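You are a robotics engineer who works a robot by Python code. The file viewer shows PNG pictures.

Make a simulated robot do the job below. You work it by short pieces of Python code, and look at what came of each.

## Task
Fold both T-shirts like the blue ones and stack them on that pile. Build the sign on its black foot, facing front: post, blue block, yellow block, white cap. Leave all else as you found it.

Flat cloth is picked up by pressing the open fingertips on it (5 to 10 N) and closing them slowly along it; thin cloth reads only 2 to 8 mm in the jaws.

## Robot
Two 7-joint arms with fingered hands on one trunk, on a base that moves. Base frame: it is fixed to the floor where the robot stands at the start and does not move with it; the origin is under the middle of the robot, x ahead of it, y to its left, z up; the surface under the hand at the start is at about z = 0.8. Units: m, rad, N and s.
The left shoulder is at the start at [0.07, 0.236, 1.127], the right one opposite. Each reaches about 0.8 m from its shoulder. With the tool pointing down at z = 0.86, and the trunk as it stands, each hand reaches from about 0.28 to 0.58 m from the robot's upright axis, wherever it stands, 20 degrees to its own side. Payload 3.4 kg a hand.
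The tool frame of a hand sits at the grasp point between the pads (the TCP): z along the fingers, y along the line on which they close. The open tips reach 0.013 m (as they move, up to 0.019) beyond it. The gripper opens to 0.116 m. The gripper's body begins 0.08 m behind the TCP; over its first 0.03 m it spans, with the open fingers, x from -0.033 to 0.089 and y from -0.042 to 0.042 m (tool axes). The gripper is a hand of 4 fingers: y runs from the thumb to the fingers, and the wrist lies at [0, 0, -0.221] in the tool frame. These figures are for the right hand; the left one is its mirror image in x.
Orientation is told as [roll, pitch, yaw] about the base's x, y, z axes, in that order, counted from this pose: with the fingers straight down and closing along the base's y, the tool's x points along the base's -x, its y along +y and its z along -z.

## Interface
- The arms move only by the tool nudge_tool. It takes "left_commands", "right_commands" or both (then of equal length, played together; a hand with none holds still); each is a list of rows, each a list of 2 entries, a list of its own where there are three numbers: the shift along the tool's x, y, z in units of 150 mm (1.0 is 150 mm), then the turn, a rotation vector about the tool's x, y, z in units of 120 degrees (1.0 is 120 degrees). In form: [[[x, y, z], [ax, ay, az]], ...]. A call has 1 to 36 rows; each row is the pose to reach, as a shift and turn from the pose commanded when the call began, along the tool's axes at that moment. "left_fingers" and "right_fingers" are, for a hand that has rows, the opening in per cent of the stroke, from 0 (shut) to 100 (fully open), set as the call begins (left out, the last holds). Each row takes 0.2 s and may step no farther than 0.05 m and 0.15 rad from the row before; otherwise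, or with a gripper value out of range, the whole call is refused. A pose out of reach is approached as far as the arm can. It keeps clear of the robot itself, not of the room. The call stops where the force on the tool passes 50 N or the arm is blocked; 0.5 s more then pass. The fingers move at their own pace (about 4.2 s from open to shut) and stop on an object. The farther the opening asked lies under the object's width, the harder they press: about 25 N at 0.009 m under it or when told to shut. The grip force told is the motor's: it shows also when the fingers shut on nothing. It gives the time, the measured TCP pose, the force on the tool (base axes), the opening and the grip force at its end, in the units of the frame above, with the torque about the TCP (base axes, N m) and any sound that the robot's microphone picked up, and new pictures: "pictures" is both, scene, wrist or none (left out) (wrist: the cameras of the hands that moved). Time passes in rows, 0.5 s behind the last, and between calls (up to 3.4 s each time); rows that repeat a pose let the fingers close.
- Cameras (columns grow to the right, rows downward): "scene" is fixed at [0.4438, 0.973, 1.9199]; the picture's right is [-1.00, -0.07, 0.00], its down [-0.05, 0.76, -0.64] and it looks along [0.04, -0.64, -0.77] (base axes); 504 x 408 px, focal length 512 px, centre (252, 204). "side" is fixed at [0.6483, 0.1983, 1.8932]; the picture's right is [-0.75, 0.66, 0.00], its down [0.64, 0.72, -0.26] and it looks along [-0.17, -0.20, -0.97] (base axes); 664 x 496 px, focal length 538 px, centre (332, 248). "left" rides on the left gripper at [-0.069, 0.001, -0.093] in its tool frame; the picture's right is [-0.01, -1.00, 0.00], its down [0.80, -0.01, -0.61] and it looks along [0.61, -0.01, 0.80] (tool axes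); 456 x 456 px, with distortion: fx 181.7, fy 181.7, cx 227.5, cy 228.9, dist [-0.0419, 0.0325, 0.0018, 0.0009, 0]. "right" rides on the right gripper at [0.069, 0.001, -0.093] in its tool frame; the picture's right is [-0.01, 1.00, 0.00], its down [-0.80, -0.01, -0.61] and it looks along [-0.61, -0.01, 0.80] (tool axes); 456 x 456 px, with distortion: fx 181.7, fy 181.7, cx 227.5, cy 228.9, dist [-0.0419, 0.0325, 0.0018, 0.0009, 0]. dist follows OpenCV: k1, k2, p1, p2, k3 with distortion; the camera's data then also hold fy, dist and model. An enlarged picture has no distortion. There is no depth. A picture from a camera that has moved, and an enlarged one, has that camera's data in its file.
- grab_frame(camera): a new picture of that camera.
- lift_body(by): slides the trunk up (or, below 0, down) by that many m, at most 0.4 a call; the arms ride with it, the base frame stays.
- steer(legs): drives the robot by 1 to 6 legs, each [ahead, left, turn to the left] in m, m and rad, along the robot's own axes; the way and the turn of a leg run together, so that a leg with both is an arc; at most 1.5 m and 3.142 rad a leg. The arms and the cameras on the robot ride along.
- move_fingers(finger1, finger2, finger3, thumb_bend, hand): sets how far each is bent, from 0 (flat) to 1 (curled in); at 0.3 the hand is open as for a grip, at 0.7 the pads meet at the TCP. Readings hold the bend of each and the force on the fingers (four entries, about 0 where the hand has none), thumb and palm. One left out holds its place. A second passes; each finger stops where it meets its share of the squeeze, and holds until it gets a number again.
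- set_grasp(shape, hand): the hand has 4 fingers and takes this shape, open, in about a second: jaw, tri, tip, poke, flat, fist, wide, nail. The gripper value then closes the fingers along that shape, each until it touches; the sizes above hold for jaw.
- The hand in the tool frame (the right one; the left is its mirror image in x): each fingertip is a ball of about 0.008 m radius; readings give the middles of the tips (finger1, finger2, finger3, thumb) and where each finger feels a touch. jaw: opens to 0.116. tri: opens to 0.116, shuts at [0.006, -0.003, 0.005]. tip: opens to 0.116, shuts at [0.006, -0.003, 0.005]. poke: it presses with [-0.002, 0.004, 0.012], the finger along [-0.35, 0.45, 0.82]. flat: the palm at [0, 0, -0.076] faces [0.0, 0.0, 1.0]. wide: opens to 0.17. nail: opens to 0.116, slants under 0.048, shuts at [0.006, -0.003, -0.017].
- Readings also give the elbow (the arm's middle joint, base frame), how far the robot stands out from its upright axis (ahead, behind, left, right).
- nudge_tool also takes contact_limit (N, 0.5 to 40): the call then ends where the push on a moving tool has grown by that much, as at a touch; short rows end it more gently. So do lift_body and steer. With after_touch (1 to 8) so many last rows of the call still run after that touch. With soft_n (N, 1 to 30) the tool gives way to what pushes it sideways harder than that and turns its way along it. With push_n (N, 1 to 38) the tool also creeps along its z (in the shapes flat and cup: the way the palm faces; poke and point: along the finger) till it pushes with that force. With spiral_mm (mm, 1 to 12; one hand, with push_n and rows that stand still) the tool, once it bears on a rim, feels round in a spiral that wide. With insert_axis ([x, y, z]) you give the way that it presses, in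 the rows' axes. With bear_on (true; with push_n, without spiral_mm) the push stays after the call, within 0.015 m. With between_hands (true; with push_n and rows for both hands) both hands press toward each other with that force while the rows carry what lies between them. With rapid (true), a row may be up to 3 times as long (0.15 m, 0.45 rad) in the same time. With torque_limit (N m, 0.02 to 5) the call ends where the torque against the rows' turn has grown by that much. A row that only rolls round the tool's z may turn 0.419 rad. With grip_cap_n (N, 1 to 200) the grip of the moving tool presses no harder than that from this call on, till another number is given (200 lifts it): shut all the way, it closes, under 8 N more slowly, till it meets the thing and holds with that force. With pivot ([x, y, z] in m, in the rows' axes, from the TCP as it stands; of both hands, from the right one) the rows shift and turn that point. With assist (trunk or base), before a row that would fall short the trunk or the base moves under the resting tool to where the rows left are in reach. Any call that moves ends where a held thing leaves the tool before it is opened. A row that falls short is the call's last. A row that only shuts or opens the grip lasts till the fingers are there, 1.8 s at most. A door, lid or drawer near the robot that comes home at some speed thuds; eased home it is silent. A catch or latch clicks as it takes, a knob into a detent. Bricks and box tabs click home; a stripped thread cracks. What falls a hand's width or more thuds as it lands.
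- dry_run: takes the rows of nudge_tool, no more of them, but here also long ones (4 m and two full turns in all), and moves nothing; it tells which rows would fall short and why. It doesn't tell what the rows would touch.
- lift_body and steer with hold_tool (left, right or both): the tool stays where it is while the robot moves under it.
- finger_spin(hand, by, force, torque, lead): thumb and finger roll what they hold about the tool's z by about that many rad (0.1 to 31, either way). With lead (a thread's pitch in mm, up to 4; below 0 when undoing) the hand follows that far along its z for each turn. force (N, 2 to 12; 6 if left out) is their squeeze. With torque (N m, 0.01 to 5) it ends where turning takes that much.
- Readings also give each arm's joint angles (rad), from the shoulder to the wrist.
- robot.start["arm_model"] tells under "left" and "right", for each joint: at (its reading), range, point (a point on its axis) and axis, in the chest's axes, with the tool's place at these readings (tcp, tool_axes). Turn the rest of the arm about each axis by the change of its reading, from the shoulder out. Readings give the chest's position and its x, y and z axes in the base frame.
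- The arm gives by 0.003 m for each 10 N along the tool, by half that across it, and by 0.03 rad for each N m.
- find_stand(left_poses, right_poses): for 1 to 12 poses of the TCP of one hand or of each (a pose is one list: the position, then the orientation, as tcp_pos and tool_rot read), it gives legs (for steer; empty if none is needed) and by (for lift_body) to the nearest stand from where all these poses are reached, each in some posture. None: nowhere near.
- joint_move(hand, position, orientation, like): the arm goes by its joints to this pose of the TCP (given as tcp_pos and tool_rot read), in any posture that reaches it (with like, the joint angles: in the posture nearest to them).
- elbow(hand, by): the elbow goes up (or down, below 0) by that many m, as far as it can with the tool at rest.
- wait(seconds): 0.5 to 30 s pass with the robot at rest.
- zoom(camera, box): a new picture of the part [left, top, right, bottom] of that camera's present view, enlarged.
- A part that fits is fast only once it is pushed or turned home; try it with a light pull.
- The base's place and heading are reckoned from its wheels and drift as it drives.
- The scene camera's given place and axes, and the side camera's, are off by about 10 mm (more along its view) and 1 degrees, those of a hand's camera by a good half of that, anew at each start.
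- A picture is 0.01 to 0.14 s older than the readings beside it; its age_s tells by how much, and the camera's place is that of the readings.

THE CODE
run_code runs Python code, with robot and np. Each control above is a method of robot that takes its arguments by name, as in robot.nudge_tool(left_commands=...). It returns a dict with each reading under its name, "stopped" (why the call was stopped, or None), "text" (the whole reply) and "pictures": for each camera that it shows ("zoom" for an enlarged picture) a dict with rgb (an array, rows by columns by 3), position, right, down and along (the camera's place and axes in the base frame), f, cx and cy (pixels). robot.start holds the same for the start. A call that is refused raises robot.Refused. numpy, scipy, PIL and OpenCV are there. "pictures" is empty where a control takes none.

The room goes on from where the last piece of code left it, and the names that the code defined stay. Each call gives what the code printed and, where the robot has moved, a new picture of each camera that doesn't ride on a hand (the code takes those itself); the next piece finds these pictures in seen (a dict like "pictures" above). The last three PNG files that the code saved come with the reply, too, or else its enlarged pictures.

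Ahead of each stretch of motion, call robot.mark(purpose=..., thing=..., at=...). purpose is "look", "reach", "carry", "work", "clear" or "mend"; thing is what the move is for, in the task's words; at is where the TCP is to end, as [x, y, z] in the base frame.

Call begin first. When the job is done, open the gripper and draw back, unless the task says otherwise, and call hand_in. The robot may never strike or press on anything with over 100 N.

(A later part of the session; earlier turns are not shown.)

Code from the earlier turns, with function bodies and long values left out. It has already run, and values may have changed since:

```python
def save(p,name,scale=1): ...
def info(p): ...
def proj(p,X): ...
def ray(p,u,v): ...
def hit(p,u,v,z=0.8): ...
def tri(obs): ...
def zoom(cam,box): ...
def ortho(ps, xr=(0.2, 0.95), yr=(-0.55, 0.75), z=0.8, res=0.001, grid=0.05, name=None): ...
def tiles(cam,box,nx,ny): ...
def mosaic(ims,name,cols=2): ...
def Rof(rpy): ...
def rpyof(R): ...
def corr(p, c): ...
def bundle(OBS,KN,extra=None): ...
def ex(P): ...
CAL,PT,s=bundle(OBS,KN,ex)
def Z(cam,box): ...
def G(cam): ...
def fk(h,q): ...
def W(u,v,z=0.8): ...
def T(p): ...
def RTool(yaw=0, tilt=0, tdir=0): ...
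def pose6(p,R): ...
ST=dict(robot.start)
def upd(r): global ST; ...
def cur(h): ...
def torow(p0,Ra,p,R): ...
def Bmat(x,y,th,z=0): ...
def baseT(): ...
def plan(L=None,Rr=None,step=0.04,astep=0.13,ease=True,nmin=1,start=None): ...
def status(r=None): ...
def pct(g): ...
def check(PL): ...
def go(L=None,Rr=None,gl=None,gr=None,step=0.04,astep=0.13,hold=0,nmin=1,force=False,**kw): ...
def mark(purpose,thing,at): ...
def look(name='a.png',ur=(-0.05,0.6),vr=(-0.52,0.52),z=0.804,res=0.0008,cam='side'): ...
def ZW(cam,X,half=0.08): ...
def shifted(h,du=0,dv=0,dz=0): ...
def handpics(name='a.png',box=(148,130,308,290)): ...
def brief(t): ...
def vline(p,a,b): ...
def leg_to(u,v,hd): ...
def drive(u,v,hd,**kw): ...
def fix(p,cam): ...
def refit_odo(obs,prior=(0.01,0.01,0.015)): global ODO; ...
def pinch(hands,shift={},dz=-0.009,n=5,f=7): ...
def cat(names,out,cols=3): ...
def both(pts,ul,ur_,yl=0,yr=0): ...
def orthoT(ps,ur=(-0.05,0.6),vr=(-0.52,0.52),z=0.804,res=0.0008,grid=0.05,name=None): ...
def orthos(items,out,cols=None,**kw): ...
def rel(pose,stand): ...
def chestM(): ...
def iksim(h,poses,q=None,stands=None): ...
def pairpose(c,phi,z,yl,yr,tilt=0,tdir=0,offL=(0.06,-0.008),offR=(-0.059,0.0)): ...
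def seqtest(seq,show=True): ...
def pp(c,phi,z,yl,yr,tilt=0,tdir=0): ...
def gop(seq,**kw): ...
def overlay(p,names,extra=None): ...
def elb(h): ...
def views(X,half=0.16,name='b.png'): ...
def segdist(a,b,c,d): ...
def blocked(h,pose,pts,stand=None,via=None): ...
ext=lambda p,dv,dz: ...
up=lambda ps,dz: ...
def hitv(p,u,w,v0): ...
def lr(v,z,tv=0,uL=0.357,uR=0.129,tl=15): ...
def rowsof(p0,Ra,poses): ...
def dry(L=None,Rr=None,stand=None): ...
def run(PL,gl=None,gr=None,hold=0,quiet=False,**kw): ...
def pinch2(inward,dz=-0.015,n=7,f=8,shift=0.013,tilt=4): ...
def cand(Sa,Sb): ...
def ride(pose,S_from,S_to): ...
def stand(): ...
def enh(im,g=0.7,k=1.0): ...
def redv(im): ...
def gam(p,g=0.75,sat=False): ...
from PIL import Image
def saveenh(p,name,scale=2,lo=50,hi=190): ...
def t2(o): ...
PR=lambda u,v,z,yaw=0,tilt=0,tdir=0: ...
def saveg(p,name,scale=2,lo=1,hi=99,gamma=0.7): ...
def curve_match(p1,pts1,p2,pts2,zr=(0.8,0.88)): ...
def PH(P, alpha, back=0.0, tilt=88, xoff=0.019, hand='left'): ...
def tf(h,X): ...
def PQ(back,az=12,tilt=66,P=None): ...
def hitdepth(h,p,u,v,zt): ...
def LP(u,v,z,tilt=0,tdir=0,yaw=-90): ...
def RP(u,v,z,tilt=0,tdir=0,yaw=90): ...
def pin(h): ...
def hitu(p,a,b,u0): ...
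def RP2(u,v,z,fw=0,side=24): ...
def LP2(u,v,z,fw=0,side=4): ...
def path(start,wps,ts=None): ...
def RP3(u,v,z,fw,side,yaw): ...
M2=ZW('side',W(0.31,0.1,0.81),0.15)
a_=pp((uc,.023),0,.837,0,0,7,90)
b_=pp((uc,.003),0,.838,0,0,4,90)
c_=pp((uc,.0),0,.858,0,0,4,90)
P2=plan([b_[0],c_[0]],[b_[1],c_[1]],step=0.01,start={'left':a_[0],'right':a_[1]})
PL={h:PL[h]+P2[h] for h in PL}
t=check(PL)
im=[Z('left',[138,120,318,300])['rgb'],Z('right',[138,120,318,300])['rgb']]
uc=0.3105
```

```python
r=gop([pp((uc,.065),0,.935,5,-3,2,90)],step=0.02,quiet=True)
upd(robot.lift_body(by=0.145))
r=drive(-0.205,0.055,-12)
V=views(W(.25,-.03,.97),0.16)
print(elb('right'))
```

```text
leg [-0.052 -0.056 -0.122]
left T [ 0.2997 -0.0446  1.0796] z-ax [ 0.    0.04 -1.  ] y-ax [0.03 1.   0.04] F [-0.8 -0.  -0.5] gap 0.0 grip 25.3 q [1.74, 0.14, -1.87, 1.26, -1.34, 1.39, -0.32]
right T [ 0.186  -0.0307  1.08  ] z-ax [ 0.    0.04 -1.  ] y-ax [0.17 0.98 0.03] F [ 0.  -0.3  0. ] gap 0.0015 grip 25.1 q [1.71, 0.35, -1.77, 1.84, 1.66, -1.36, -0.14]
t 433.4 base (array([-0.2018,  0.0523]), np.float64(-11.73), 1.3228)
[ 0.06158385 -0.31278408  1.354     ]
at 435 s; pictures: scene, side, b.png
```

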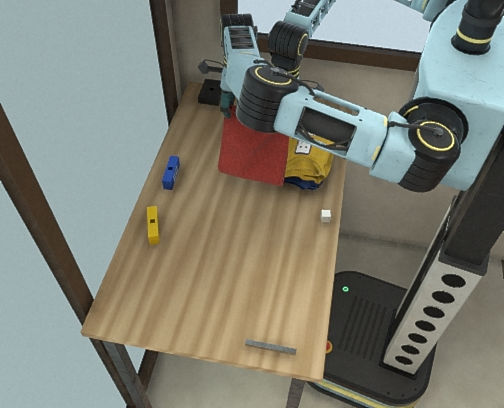

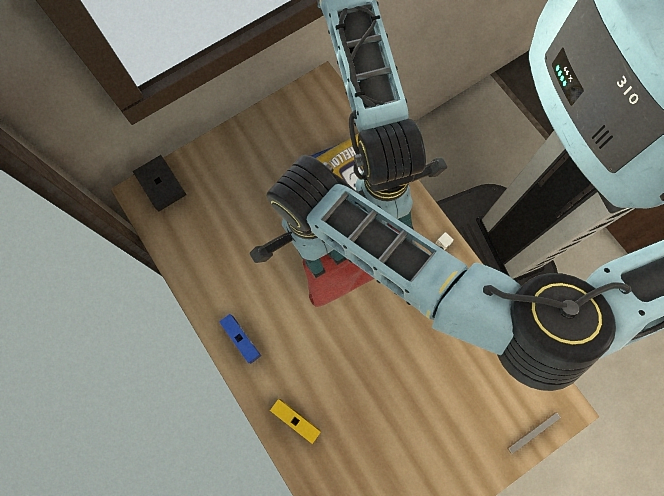

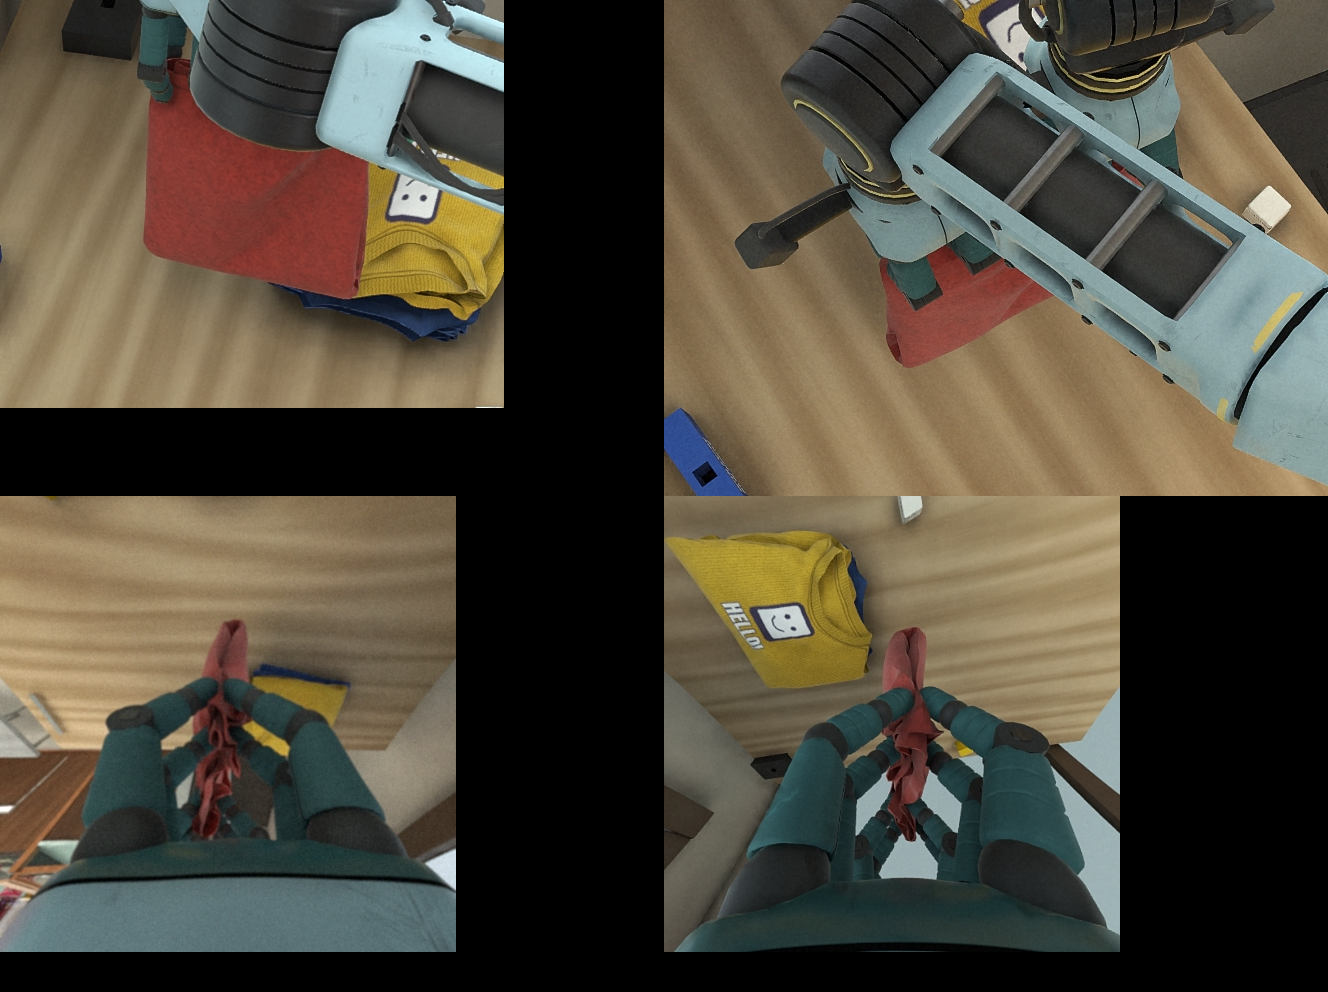

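```python
X,e=tri([(V[0],147,250),(V[1],904-664,364),(V[2],235,621-496)]); print('far bottom',T(X),e)
X2,e=tri([(V[0],358,296),(V[3],912-664,629-496)]); print('near bottom',T(X2),e)
sd=G('side')
print('yellow',[np.round(T(hit(sd,u,v,0.85)),3) for u,v in [(371,129),(295,167),(345,248),(410,205),(370,238)]])
print('blue',[np.round(T(hit(sd,u,v,0.832)),3) for u,v in [(294,163),(328,247)]])
print('yellow by R',[np.round(T(hit(V[3],u-664,v-496,0.85)),3) for u,v in [(668,539),(768,687),(865,672),(835,537)]])
```

```text
far bottom [ 0.33597841 -0.03298518  0.89000481] [array([1.3, 5.1]), array([-15. , -23.5]), array([-11.7,  -1.4])]
near bottom [0.1600168  0.00327002 0.92013834] [array([-2.3, -0.8]), array([-0. , -1.7])]
yellow [array([ 0.031, -0.253,  0.85 ]), array([ 0.212, -0.27 ,  0.85 ]), array([ 0.224, -0.067,  0.85 ]), array([ 0.063, -0.068,  0.85 ]), array([ 0.171, -0.056,  0.85 ])]
blue [array([ 0.206, -0.286,  0.832]), array([ 0.249, -0.092,  0.832])]
yellow by R [array([ 0.036, -0.262,  0.85 ]), array([ 0.221, -0.267,  0.85 ]), array([ 0.229, -0.081,  0.85 ]), array([ 0.056, -0.072,  0.85 ])]
at 438 s; pictures: none, as the robot has not moved
```

```python
c=ZW('right',PT['cap'],0.05); d=ZW('right',PT['f_hole'],0.09); e_=ZW('left',PT['p_fl'],0.12); f_=Z('left',[150,0,330,100])
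mosaic([overlay(p,PT) for p in (c,d,e_,f_)],'a.png')
```

```text
at 438 s; pictures: a.png
```

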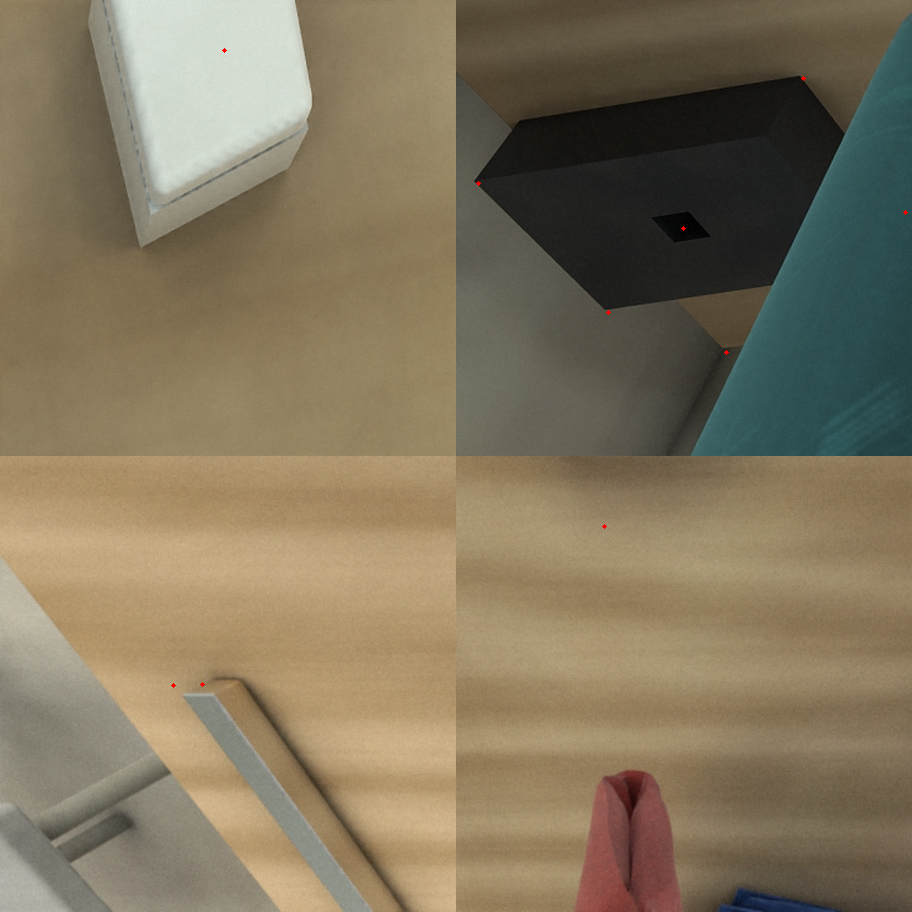

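```python
seq=[pp((.17,-.14),-7,1.076,-5,-8,18,-97),pp((.122,-.268),-6.5,1.046,-7,-7,36,-97)]
PL=plan([s[0] for s in seq],[s[1] for s in seq],step=0.022,astep=0.08); t=check(PL); print(t)
print([np.round(x[1],2).tolist() for x in iksim('right',PL['right'][::2]+[PL['right'][-1]])])
assert 'every' in t
r=run(PL); print(elb('right'))
V=views(W(.13,-.25,.92))
```

```text
every row is in reach
[[0.06, -0.32, 1.36], [0.05, -0.33, 1.37], [0.05, -0.34, 1.37], [0.04, -0.35, 1.38], [0.03, -0.36, 1.38], [0.02, -0.38, 1.38], [0.01, -0.39, 1.37], [0.01, -0.39, 1.37]]
left T [ 0.1785 -0.2755  1.0458] z-ax [-0.07 -0.59 -0.81] y-ax [ 0.1   0.8  -0.59] F [-0.1  1.1 -0.5] gap 0.0 grip 25.2 q [1.45, -0.13, -1.75, 1.21, -1.51, 0.75, -0.19]
right T [ 0.0642 -0.2627  1.0463] z-ax [-0.07 -0.58 -0.81] y-ax [ 0.1   0.8  -0.59] F [-2.   1.4 -0.1] gap 0.0015 grip 25.3 q [1.86, 0.69, -2.21, 2.32, 1.39, -1.72, -0.05]
   left joints allow a turn about the tool's z of : [2.793, -3.665]
   right joints allow a turn about the tool's z of : [3.142, -2.967]
t 441.6 base (array([-0.2019,  0.0522]), np.float64(-11.73), 1.3227)
[ 0.00150159 -0.38979136  1.37      ]
at 442 s; pictures: scene, side, b.png
```

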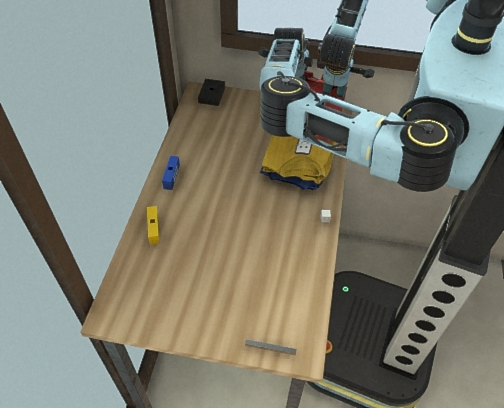

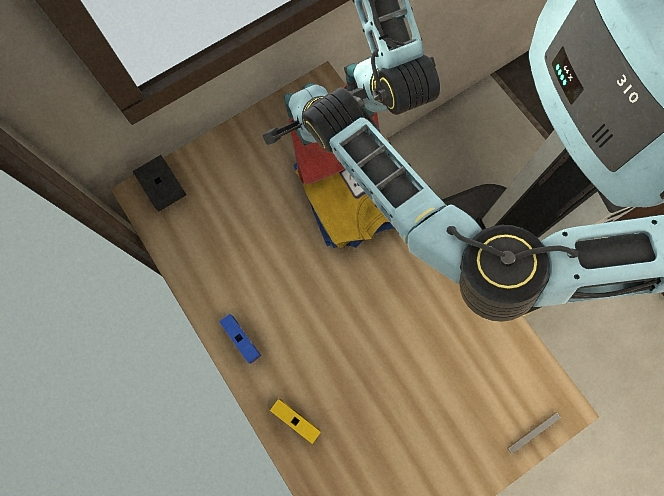

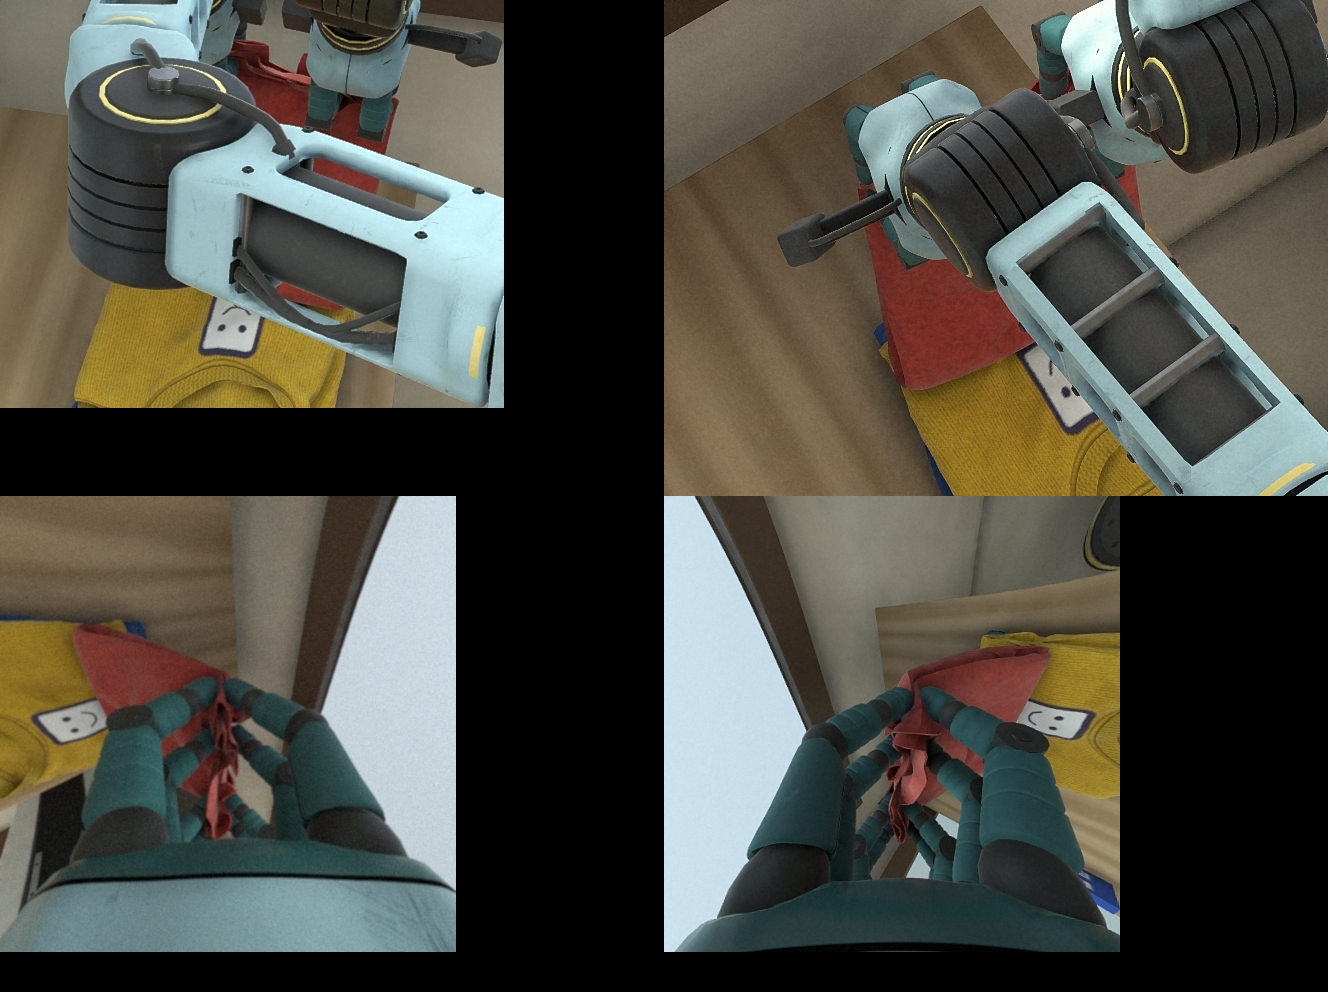

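```python
A_=ZW('side',W(.19,-.24,.87),0.08); B_=Z('left',[30,80,190,240]); C_=Z('right',[290,100,450,260])
mosaic([A_['rgb'],B_['rgb'],C_['rgb']],'a.png',3)
X,e=tri([(V[1],906-664,387),(V[2],76,632-496)]); print(T(X),e)
print(ST['left_wrist_force'],ST['right_wrist_force'])
```

```text
[ 0.22092243 -0.21785722  0.8803751 ] [array([ 1.1, -0.8]), array([-0.6, -1. ])]
[0.1, 1.1, -0.5] [-1.8, 1.7, -0.1]
at 442 s; pictures: a.png
```

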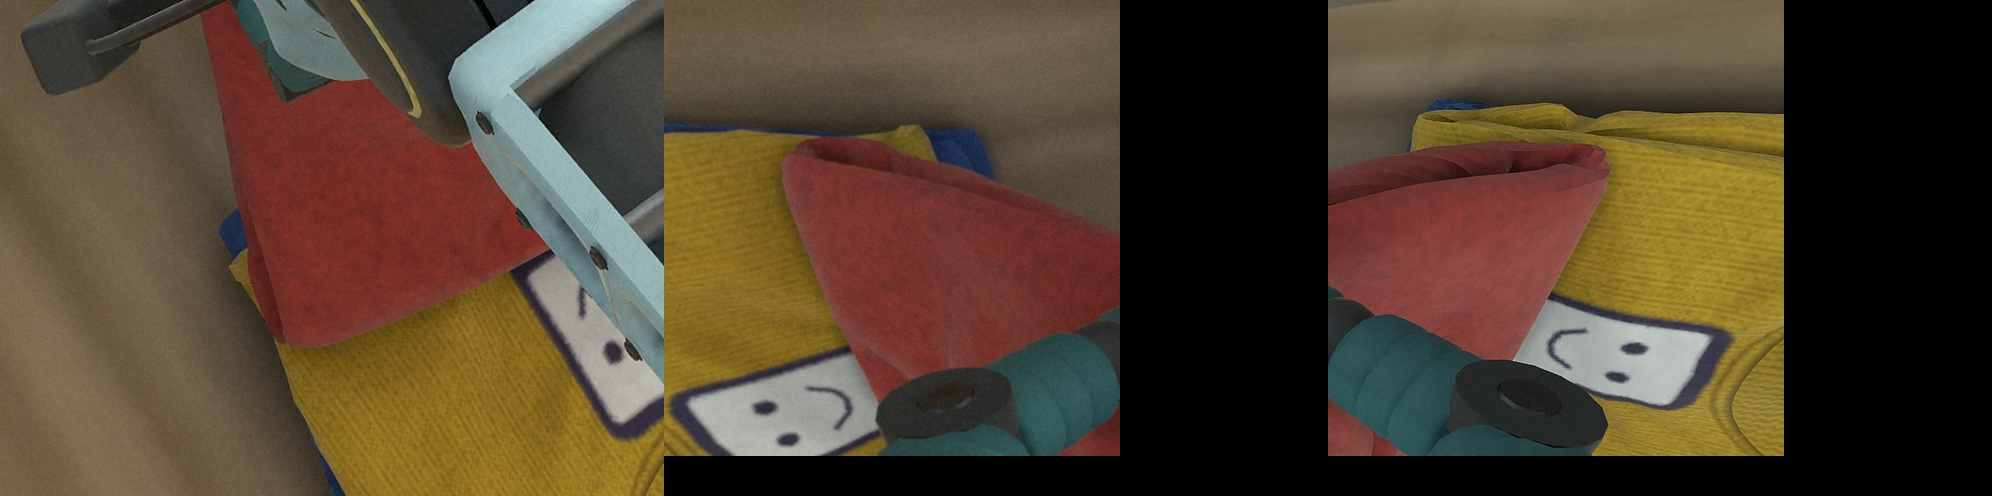

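```python
for k,o in {'eye':[(A_,613,351),(B_,102,408),(C_,290,377)],'ycorner':[(A_,230,264),(B_,254,126)],'prtc':[(A_,622,438),(B_,8,398),(C_,372,408)],'rb':[(A_,283,343),(B_,122,160)]}.items():
    X,e=tri(o); print(k,np.round(T(X),3),np.round(e,1).tolist())
print([np.round(T(hit(C_,u,v,z)),3) for u,v,z in [(88,118,0.86),(278,155,0.875),(280,172,0.88)]])
```

```text
eye [ 0.138 -0.162  0.874] [[-6.5, -3.5], [-2.9, 1.0], [4.3, -2.5]]
ycorner [ 0.216 -0.266  0.841] [[-2.8, 1.3], [0.8, 2.6]]
prtc [ 0.15  -0.136  0.866] [[-2.0, 1.6], [-7.8, 5.3], [-9.1, -3.7]]
rb [ 0.222 -0.216  0.884] [[2.7, -1.9], [-1.9, -3.5]]
[array([ 0.043, -0.259,  0.86 ]), array([ 0.053, -0.192,  0.875]), array([ 0.057, -0.19 ,  0.88 ])]
at 442 s; pictures: none, as the robot has not moved
```

```python
r=gop([pp((.122,-.266),-6,1.072,-6.5,-6.5,36,-96)],step=0.008)
A_=ZW('side',W(.19,-.25,.87),0.08); B_=Z('left',[40,80,200,240]); C_=Z('right',[270,100,430,260])
mosaic([A_['rgb'],B_['rgb'],C_['rgb']],'a.png',3)
```

```text
left T [ 0.1791 -0.2726  1.072 ] z-ax [-0.06 -0.58 -0.81] y-ax [ 0.1   0.8  -0.59] F [-0.4  0.5 -1.6] gap 0.0 grip 24.9 q [1.51, -0.11, -1.73, 1.26, -1.5, 0.78, -0.14]
right T [ 0.0651 -0.2599  1.0717] z-ax [-0.06 -0.59 -0.81] y-ax [ 0.09  0.8  -0.59] F [-2.   0.8 -0.9] gap 0.0015 grip 24.7 q [1.91, 0.7, -2.16, 2.35, 1.45, -1.76, -0.06]
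   left joints allow a turn about the tool's z of : [2.793, -3.142]
   right joints allow a turn about the tool's z of : [3.142, -2.793]
t 443.2 base (array([-0.2019,  0.0522]), np.float64(-11.73), 1.3227)
at 444 s; pictures: scene, side, a.png
```

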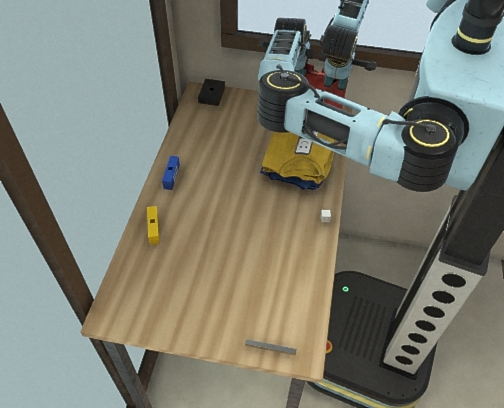

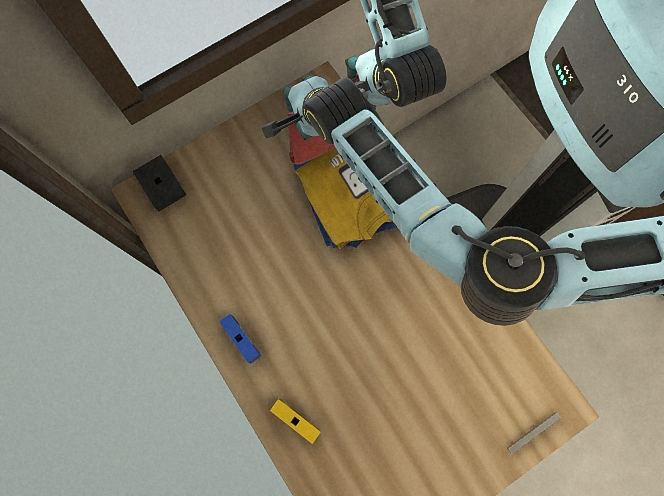

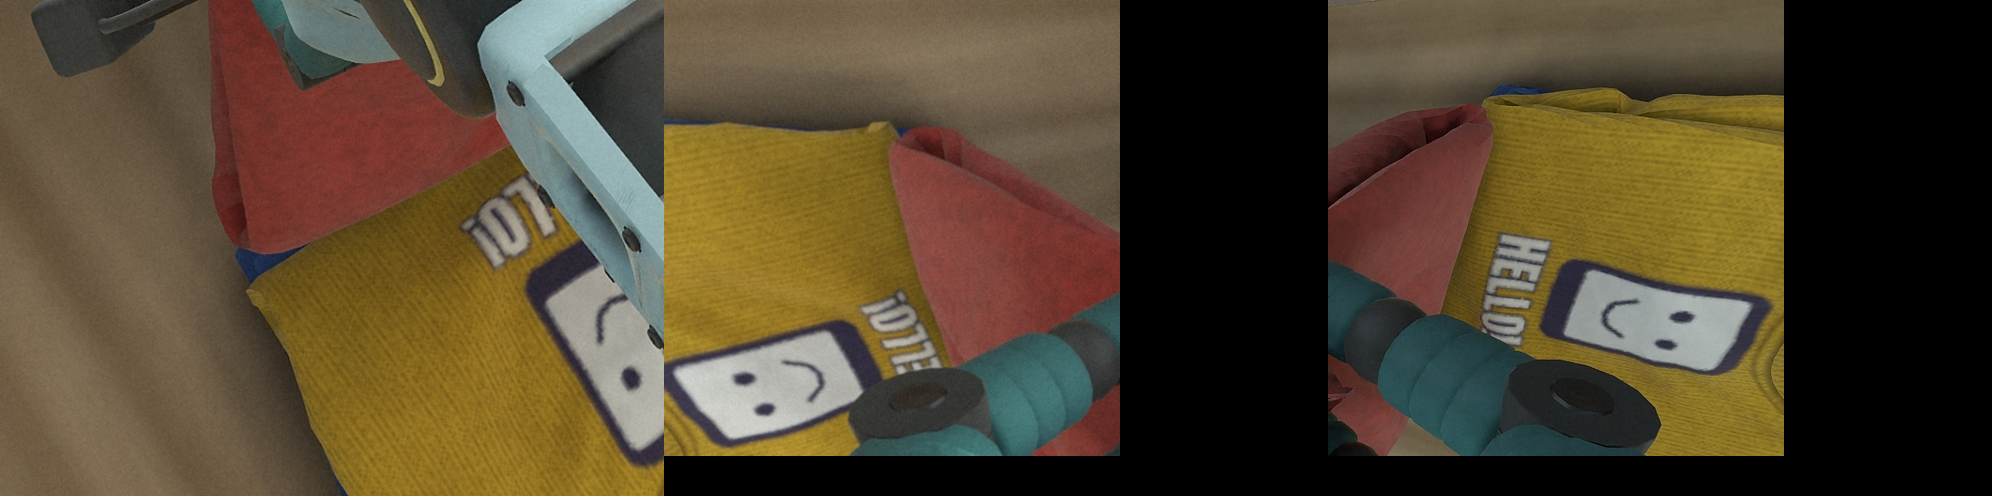

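```python
X,e=tri([(A_,240,247),(B_,238,133)]); print(T(X),e)
print([np.round(T(hit(C_,u,v,z)),3) for u,v,z in [(156,107,T(X)[2]),(163,122,T(X)[2]),(157,100,0.848)]])
X,e=tri([(A_,248,291),(B_,222,122)]); print('yellow far corner',T(X),e)
X,e=tri([(A_,498,268),(B_,238,292),(C_,155,335)]); print('!',T(X),e)
```

```text
[ 0.2165497  -0.26294093  0.87951179] [array([-2.3,  1. ]), array([0.7, 2.2])]
[array([ 0.042, -0.253,  0.88 ]), array([ 0.048, -0.25 ,  0.88 ]), array([ 0.043, -0.26 ,  0.848])]
yellow far corner [ 0.2165483  -0.26386721  0.84254088] [array([-2.8,  1.1]), array([0.7, 2.4])]
! [ 0.15177697 -0.22976653  0.86739526] [array([-30.9, -30.2]), array([-15.4,   2.3]), array([14.9, -6.8])]
at 444 s; pictures: none, as the robot has not moved
```

```python
seq=[pp((.121,-.263),-6,1.04,-6.5,-6.5,36,-96),pp((.123,-.241),-6,1.014,-6.5,-6.5,36,-96),pp((.131,-.167),-6,.952,-6,-7,32,-96),pp((.139,-.103),-6,.897,-7,-5,24,-96)]
r=gop(seq,step=0.016,astep=0.06)
V=views(W(.13,-.18,.87))
```

```text
left T [ 0.1962 -0.1075  0.8979] z-ax [-0.04 -0.4  -0.92] y-ax [ 0.11  0.91 -0.4 ] F [-0.9 -0.4  0.1] gap 0.0 grip 25.0 q [1.36, 0.2, -2.03, 1.48, -1.7, 0.65, -0.14]
right T [ 0.0821 -0.0965  0.8968] z-ax [-0.04 -0.41 -0.91] y-ax [ 0.08  0.91 -0.41] F [-1.7 -0.6  0.3] gap 0.0015 grip 24.8 q [1.4, 0.15, -2.15, 1.83, 1.27, -1.47, 0.12]
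   left joints allow a turn about the tool's z of : [2.793, -3.84]
   right joints allow a turn about the tool's z of : [3.316, -3.142]
t 449.6 base (array([-0.2019,  0.0522]), np.float64(-11.73), 1.3228)
at 450 s; pictures: scene, side, b.png
```

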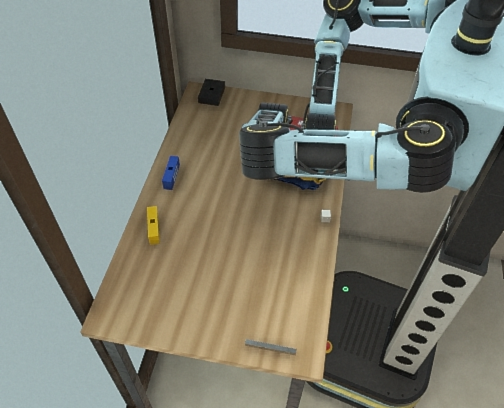

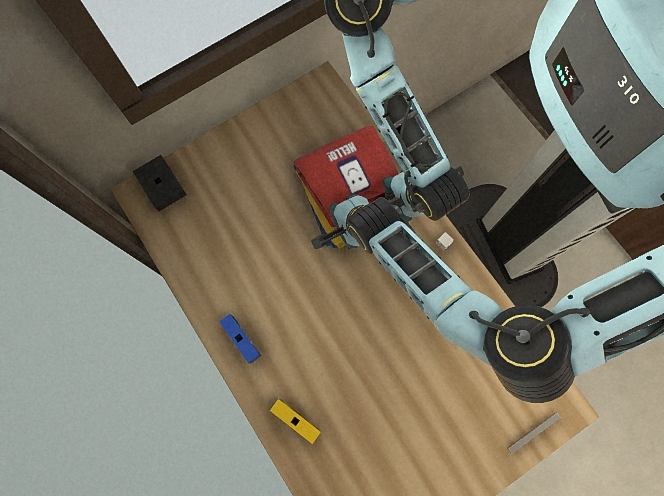

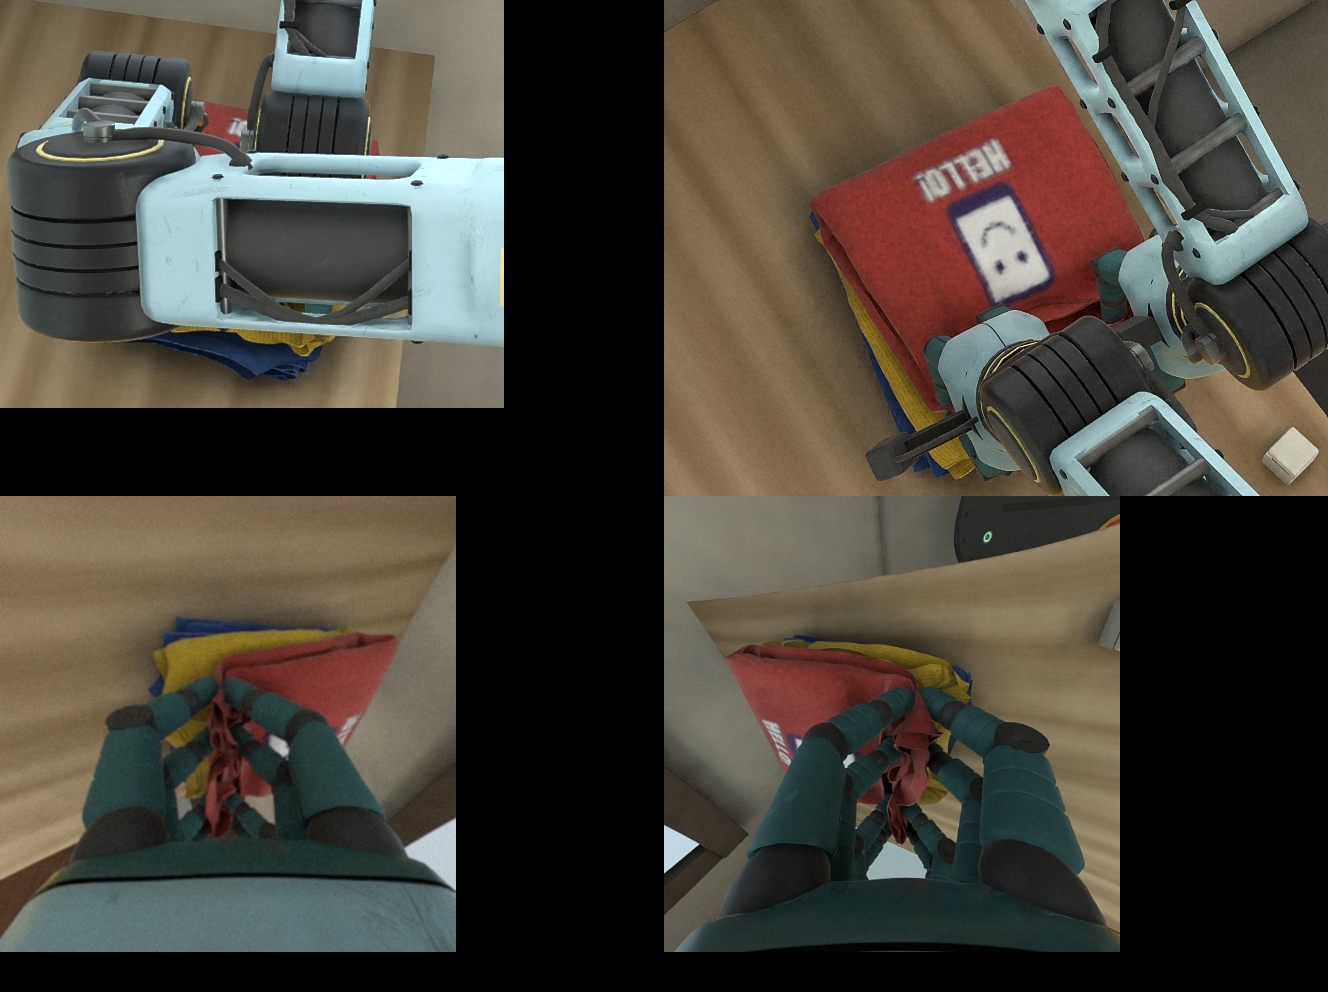

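```python
X,e=tri([(V[1],812-664,203),(V[2],396,639-496)]); print('red far fold corner',T(X),e)
mark('clear','red T-shirt',W(.21,-.02,.935))
a_=pp((.141,-.087),-6,.889,-5,-7,9,-96); b_=pp((.145,-.045),-6,.886,-5,-7,3,-96); c_=pp((.15,-.02),-6,.93,-6,-6,0,-96)
PL=plan([a_[0]],[a_[1]],step=0.003,astep=0.04,ease=False); P2=plan([b_[0],c_[0]],[b_[1],c_[1]],step=0.009,start={'left':a_[0],'right':a_[1]})
PL={h:PL[h]+P2[h] for h in PL}; t=check(PL); print(t,len(PL['left'])); assert 'every' in t
r=run(PL,gl=0.045,gr=0.045)
V=views(W(.13,-.16,.87))
mosaic([ZW('left',W(0.16,-0.09,0.87),0.09)['rgb'],ZW('right',W(0.1,-0.09,0.87),0.08)['rgb']],'a.png')
```

```text
red far fold corner [ 0.21592184 -0.26224698  0.89409349] [array([-1.7,  0.5]), array([-0.9,  1.5])]
every row is in reach 19
left T [ 0.2067 -0.0259  0.9295] z-ax [ 0. -0. -1.] y-ax [ 0.1   0.99 -0.  ] F [-0.3 -0.  -0.4] gap 0.0449 grip 0.0 q [1.56, 0.18, -2.1, 1.58, -1.59, 1.03, -0.05]
right T [ 0.0932 -0.0141  0.9305] z-ax [-0. -0. -1.] y-ax [ 0.11  0.99 -0.  ] F [-0.6 -0.4 -0.4] gap 0.0449 grip 0.1 q [1.41, 0.27, -1.99, 1.96, 1.23, -1.22, 0.12]
   left joints allow a turn about the tool's z of : [2.793, -2.967]
   right joints allow a turn about the tool's z of : [4.014, -3.142]
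t 454.4 base (array([-0.2019,  0.0522]), np.float64(-11.73), 1.3233)
at 454 s; pictures: scene, side, b.png, a.png
```

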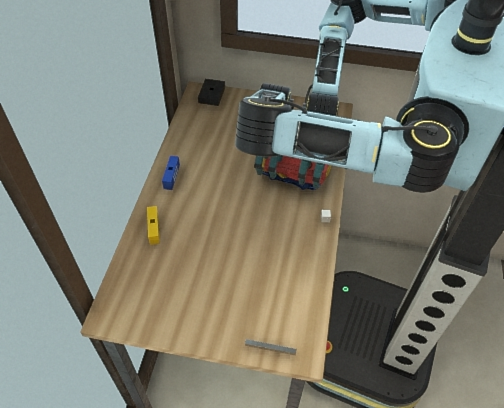

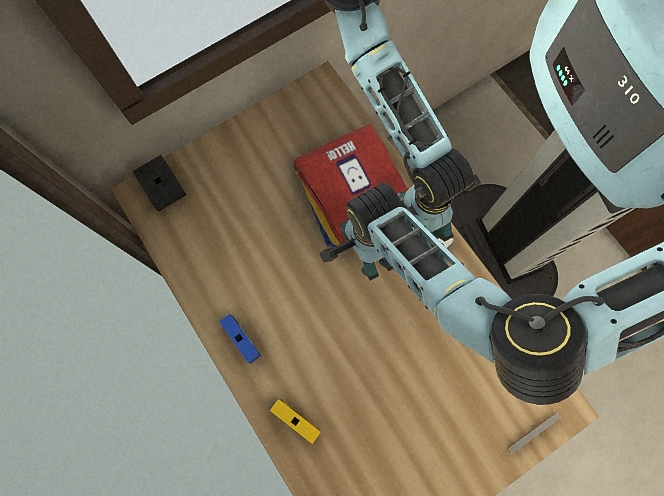

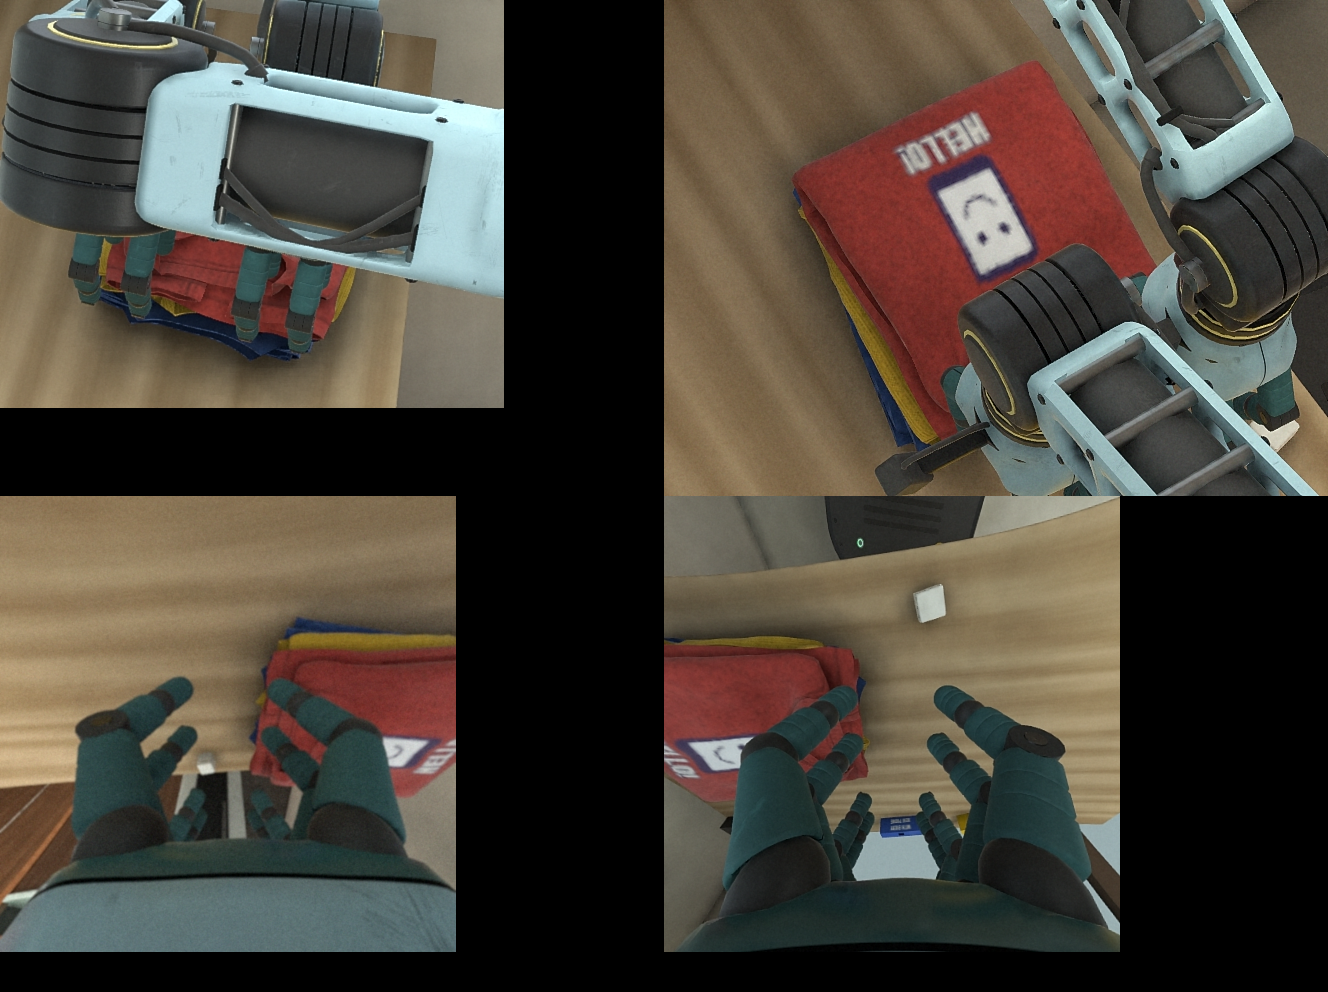

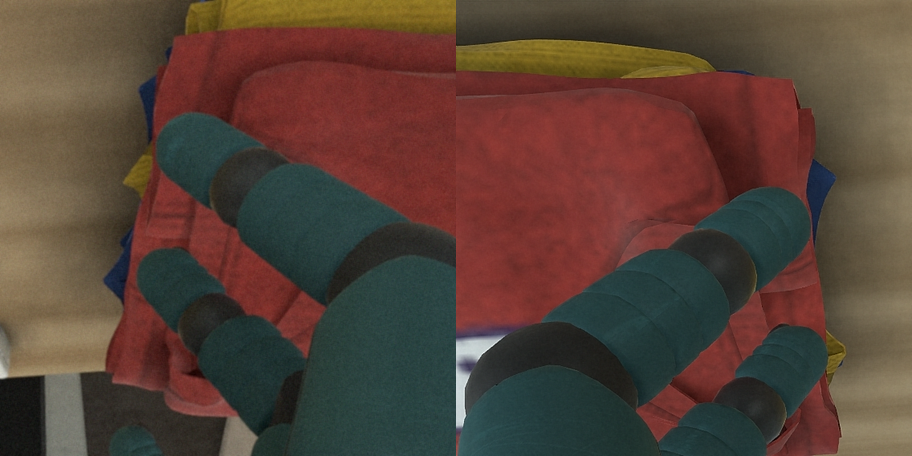

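```python
S8=ZW('scene',W(0.145,-0.07,0.875),0.09); saveenh(S8,'a.png',2,20,190)
saveg(Z('left',[235,140,385,310]),'b.png',2)
saveg(Z('right',[60,135,220,295]),'c.png',2)
```

```text
at 454 s; pictures: a.png, b.png, c.png
```

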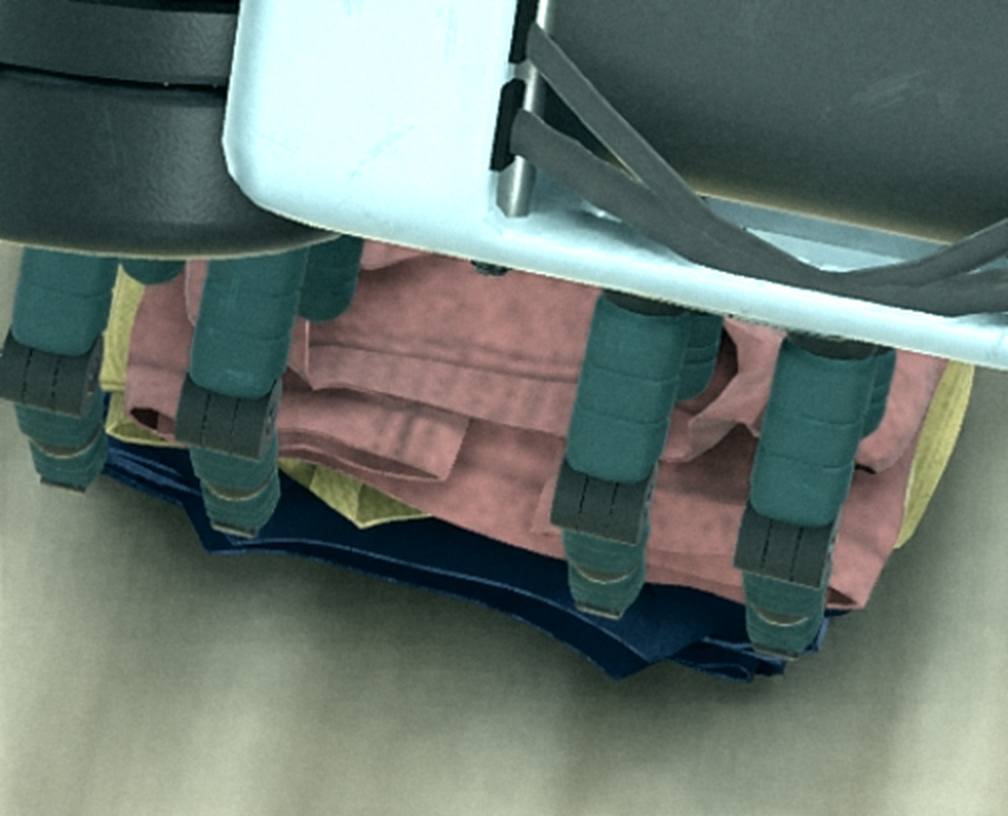

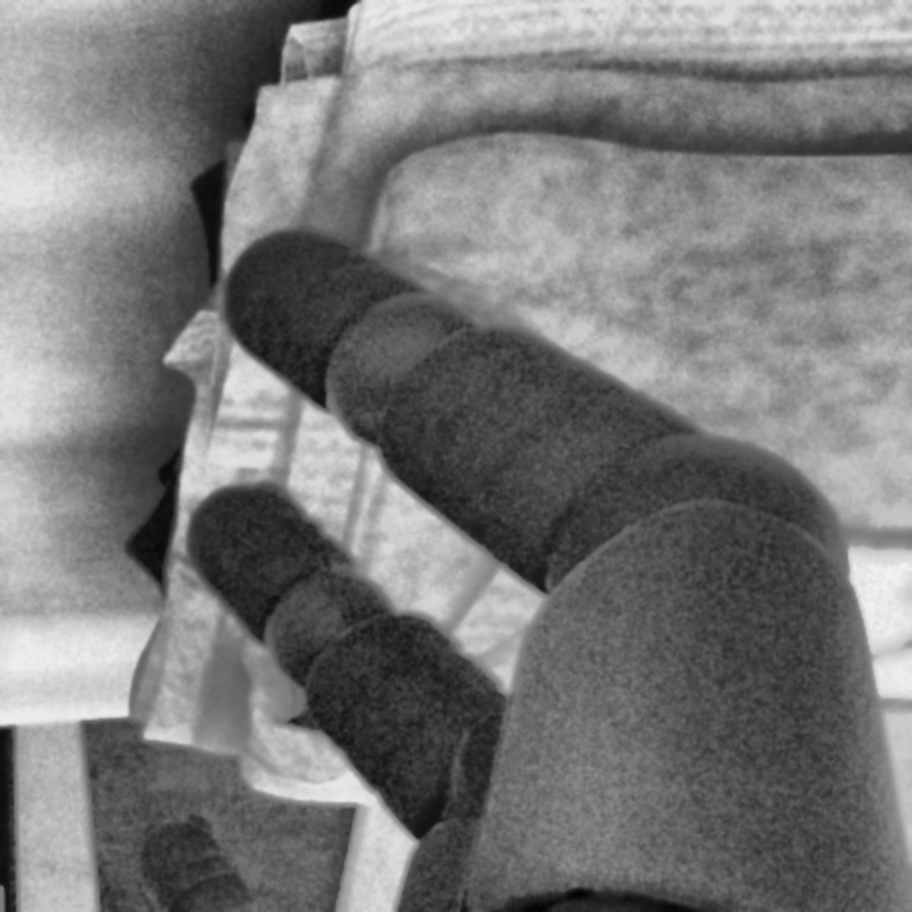

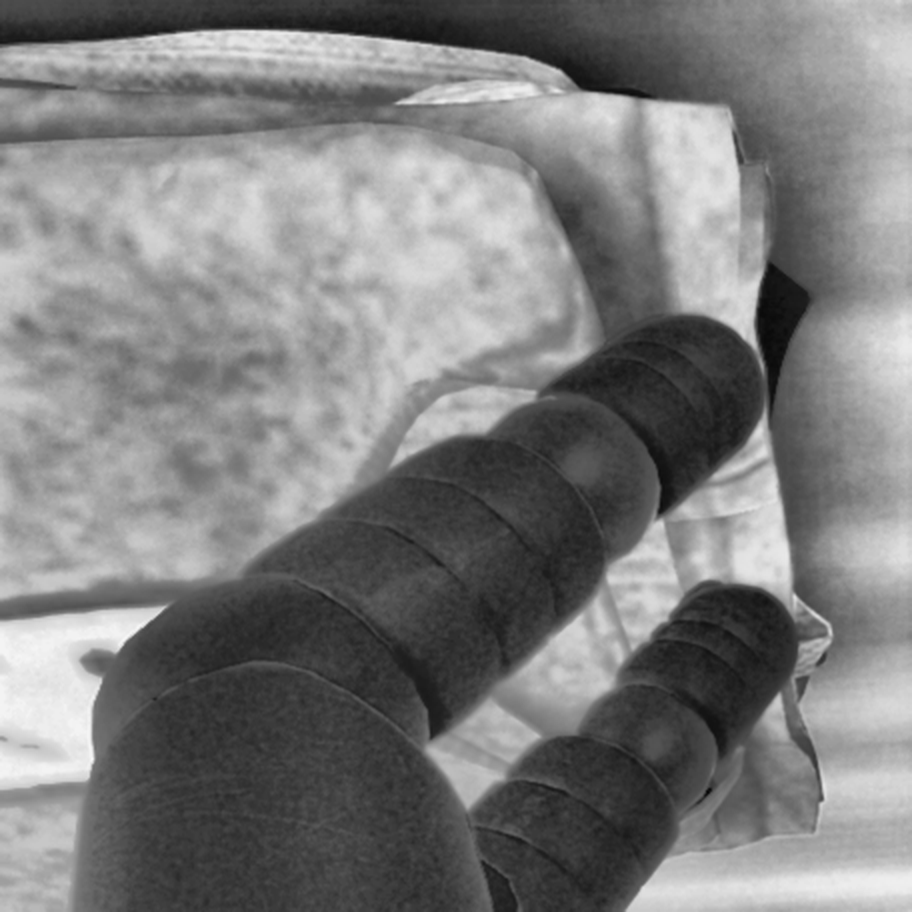

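```python
Wa=Z('side',[90,60,250,220]); Wb=Z('scene',[165,10,275,120])
save(overlay(Wa,PT),'a.png',2) if False else Image.fromarray(overlay(Wa,PT)).resize((1328,992),Image.LANCZOS).save('a.png')
Image.fromarray(overlay(Wb,PT)).resize((1008,816),Image.LANCZOS).save('b.png')
for k in ('f_hole','f_fr','f_nr','f_nlb','f_flb','t_fr','cap','p_fr','p_fl','p_nr','p_nl'): print(k,np.round(T(PT[k]),4))
```

```text
f_hole [ 0.4667 -0.4177  0.8251]
f_fr [ 0.5012 -0.4667  0.8253]
f_nr [ 0.432  -0.4665  0.8255]
f_nlb [ 0.4322 -0.3676  0.8   ]
f_flb [ 0.5016 -0.3679  0.7997]
t_fr [ 0.5621 -0.4715  0.7996]
cap [0.0394 0.0286 0.8244]
p_fr [0.1828 0.4191 0.8116]
p_fl [0.1823 0.43   0.8115]
p_nr [0.0661 0.4198 0.8133]
p_nl [0.0659 0.4305 0.8126]
at 454 s; pictures: a.png, b.png
```

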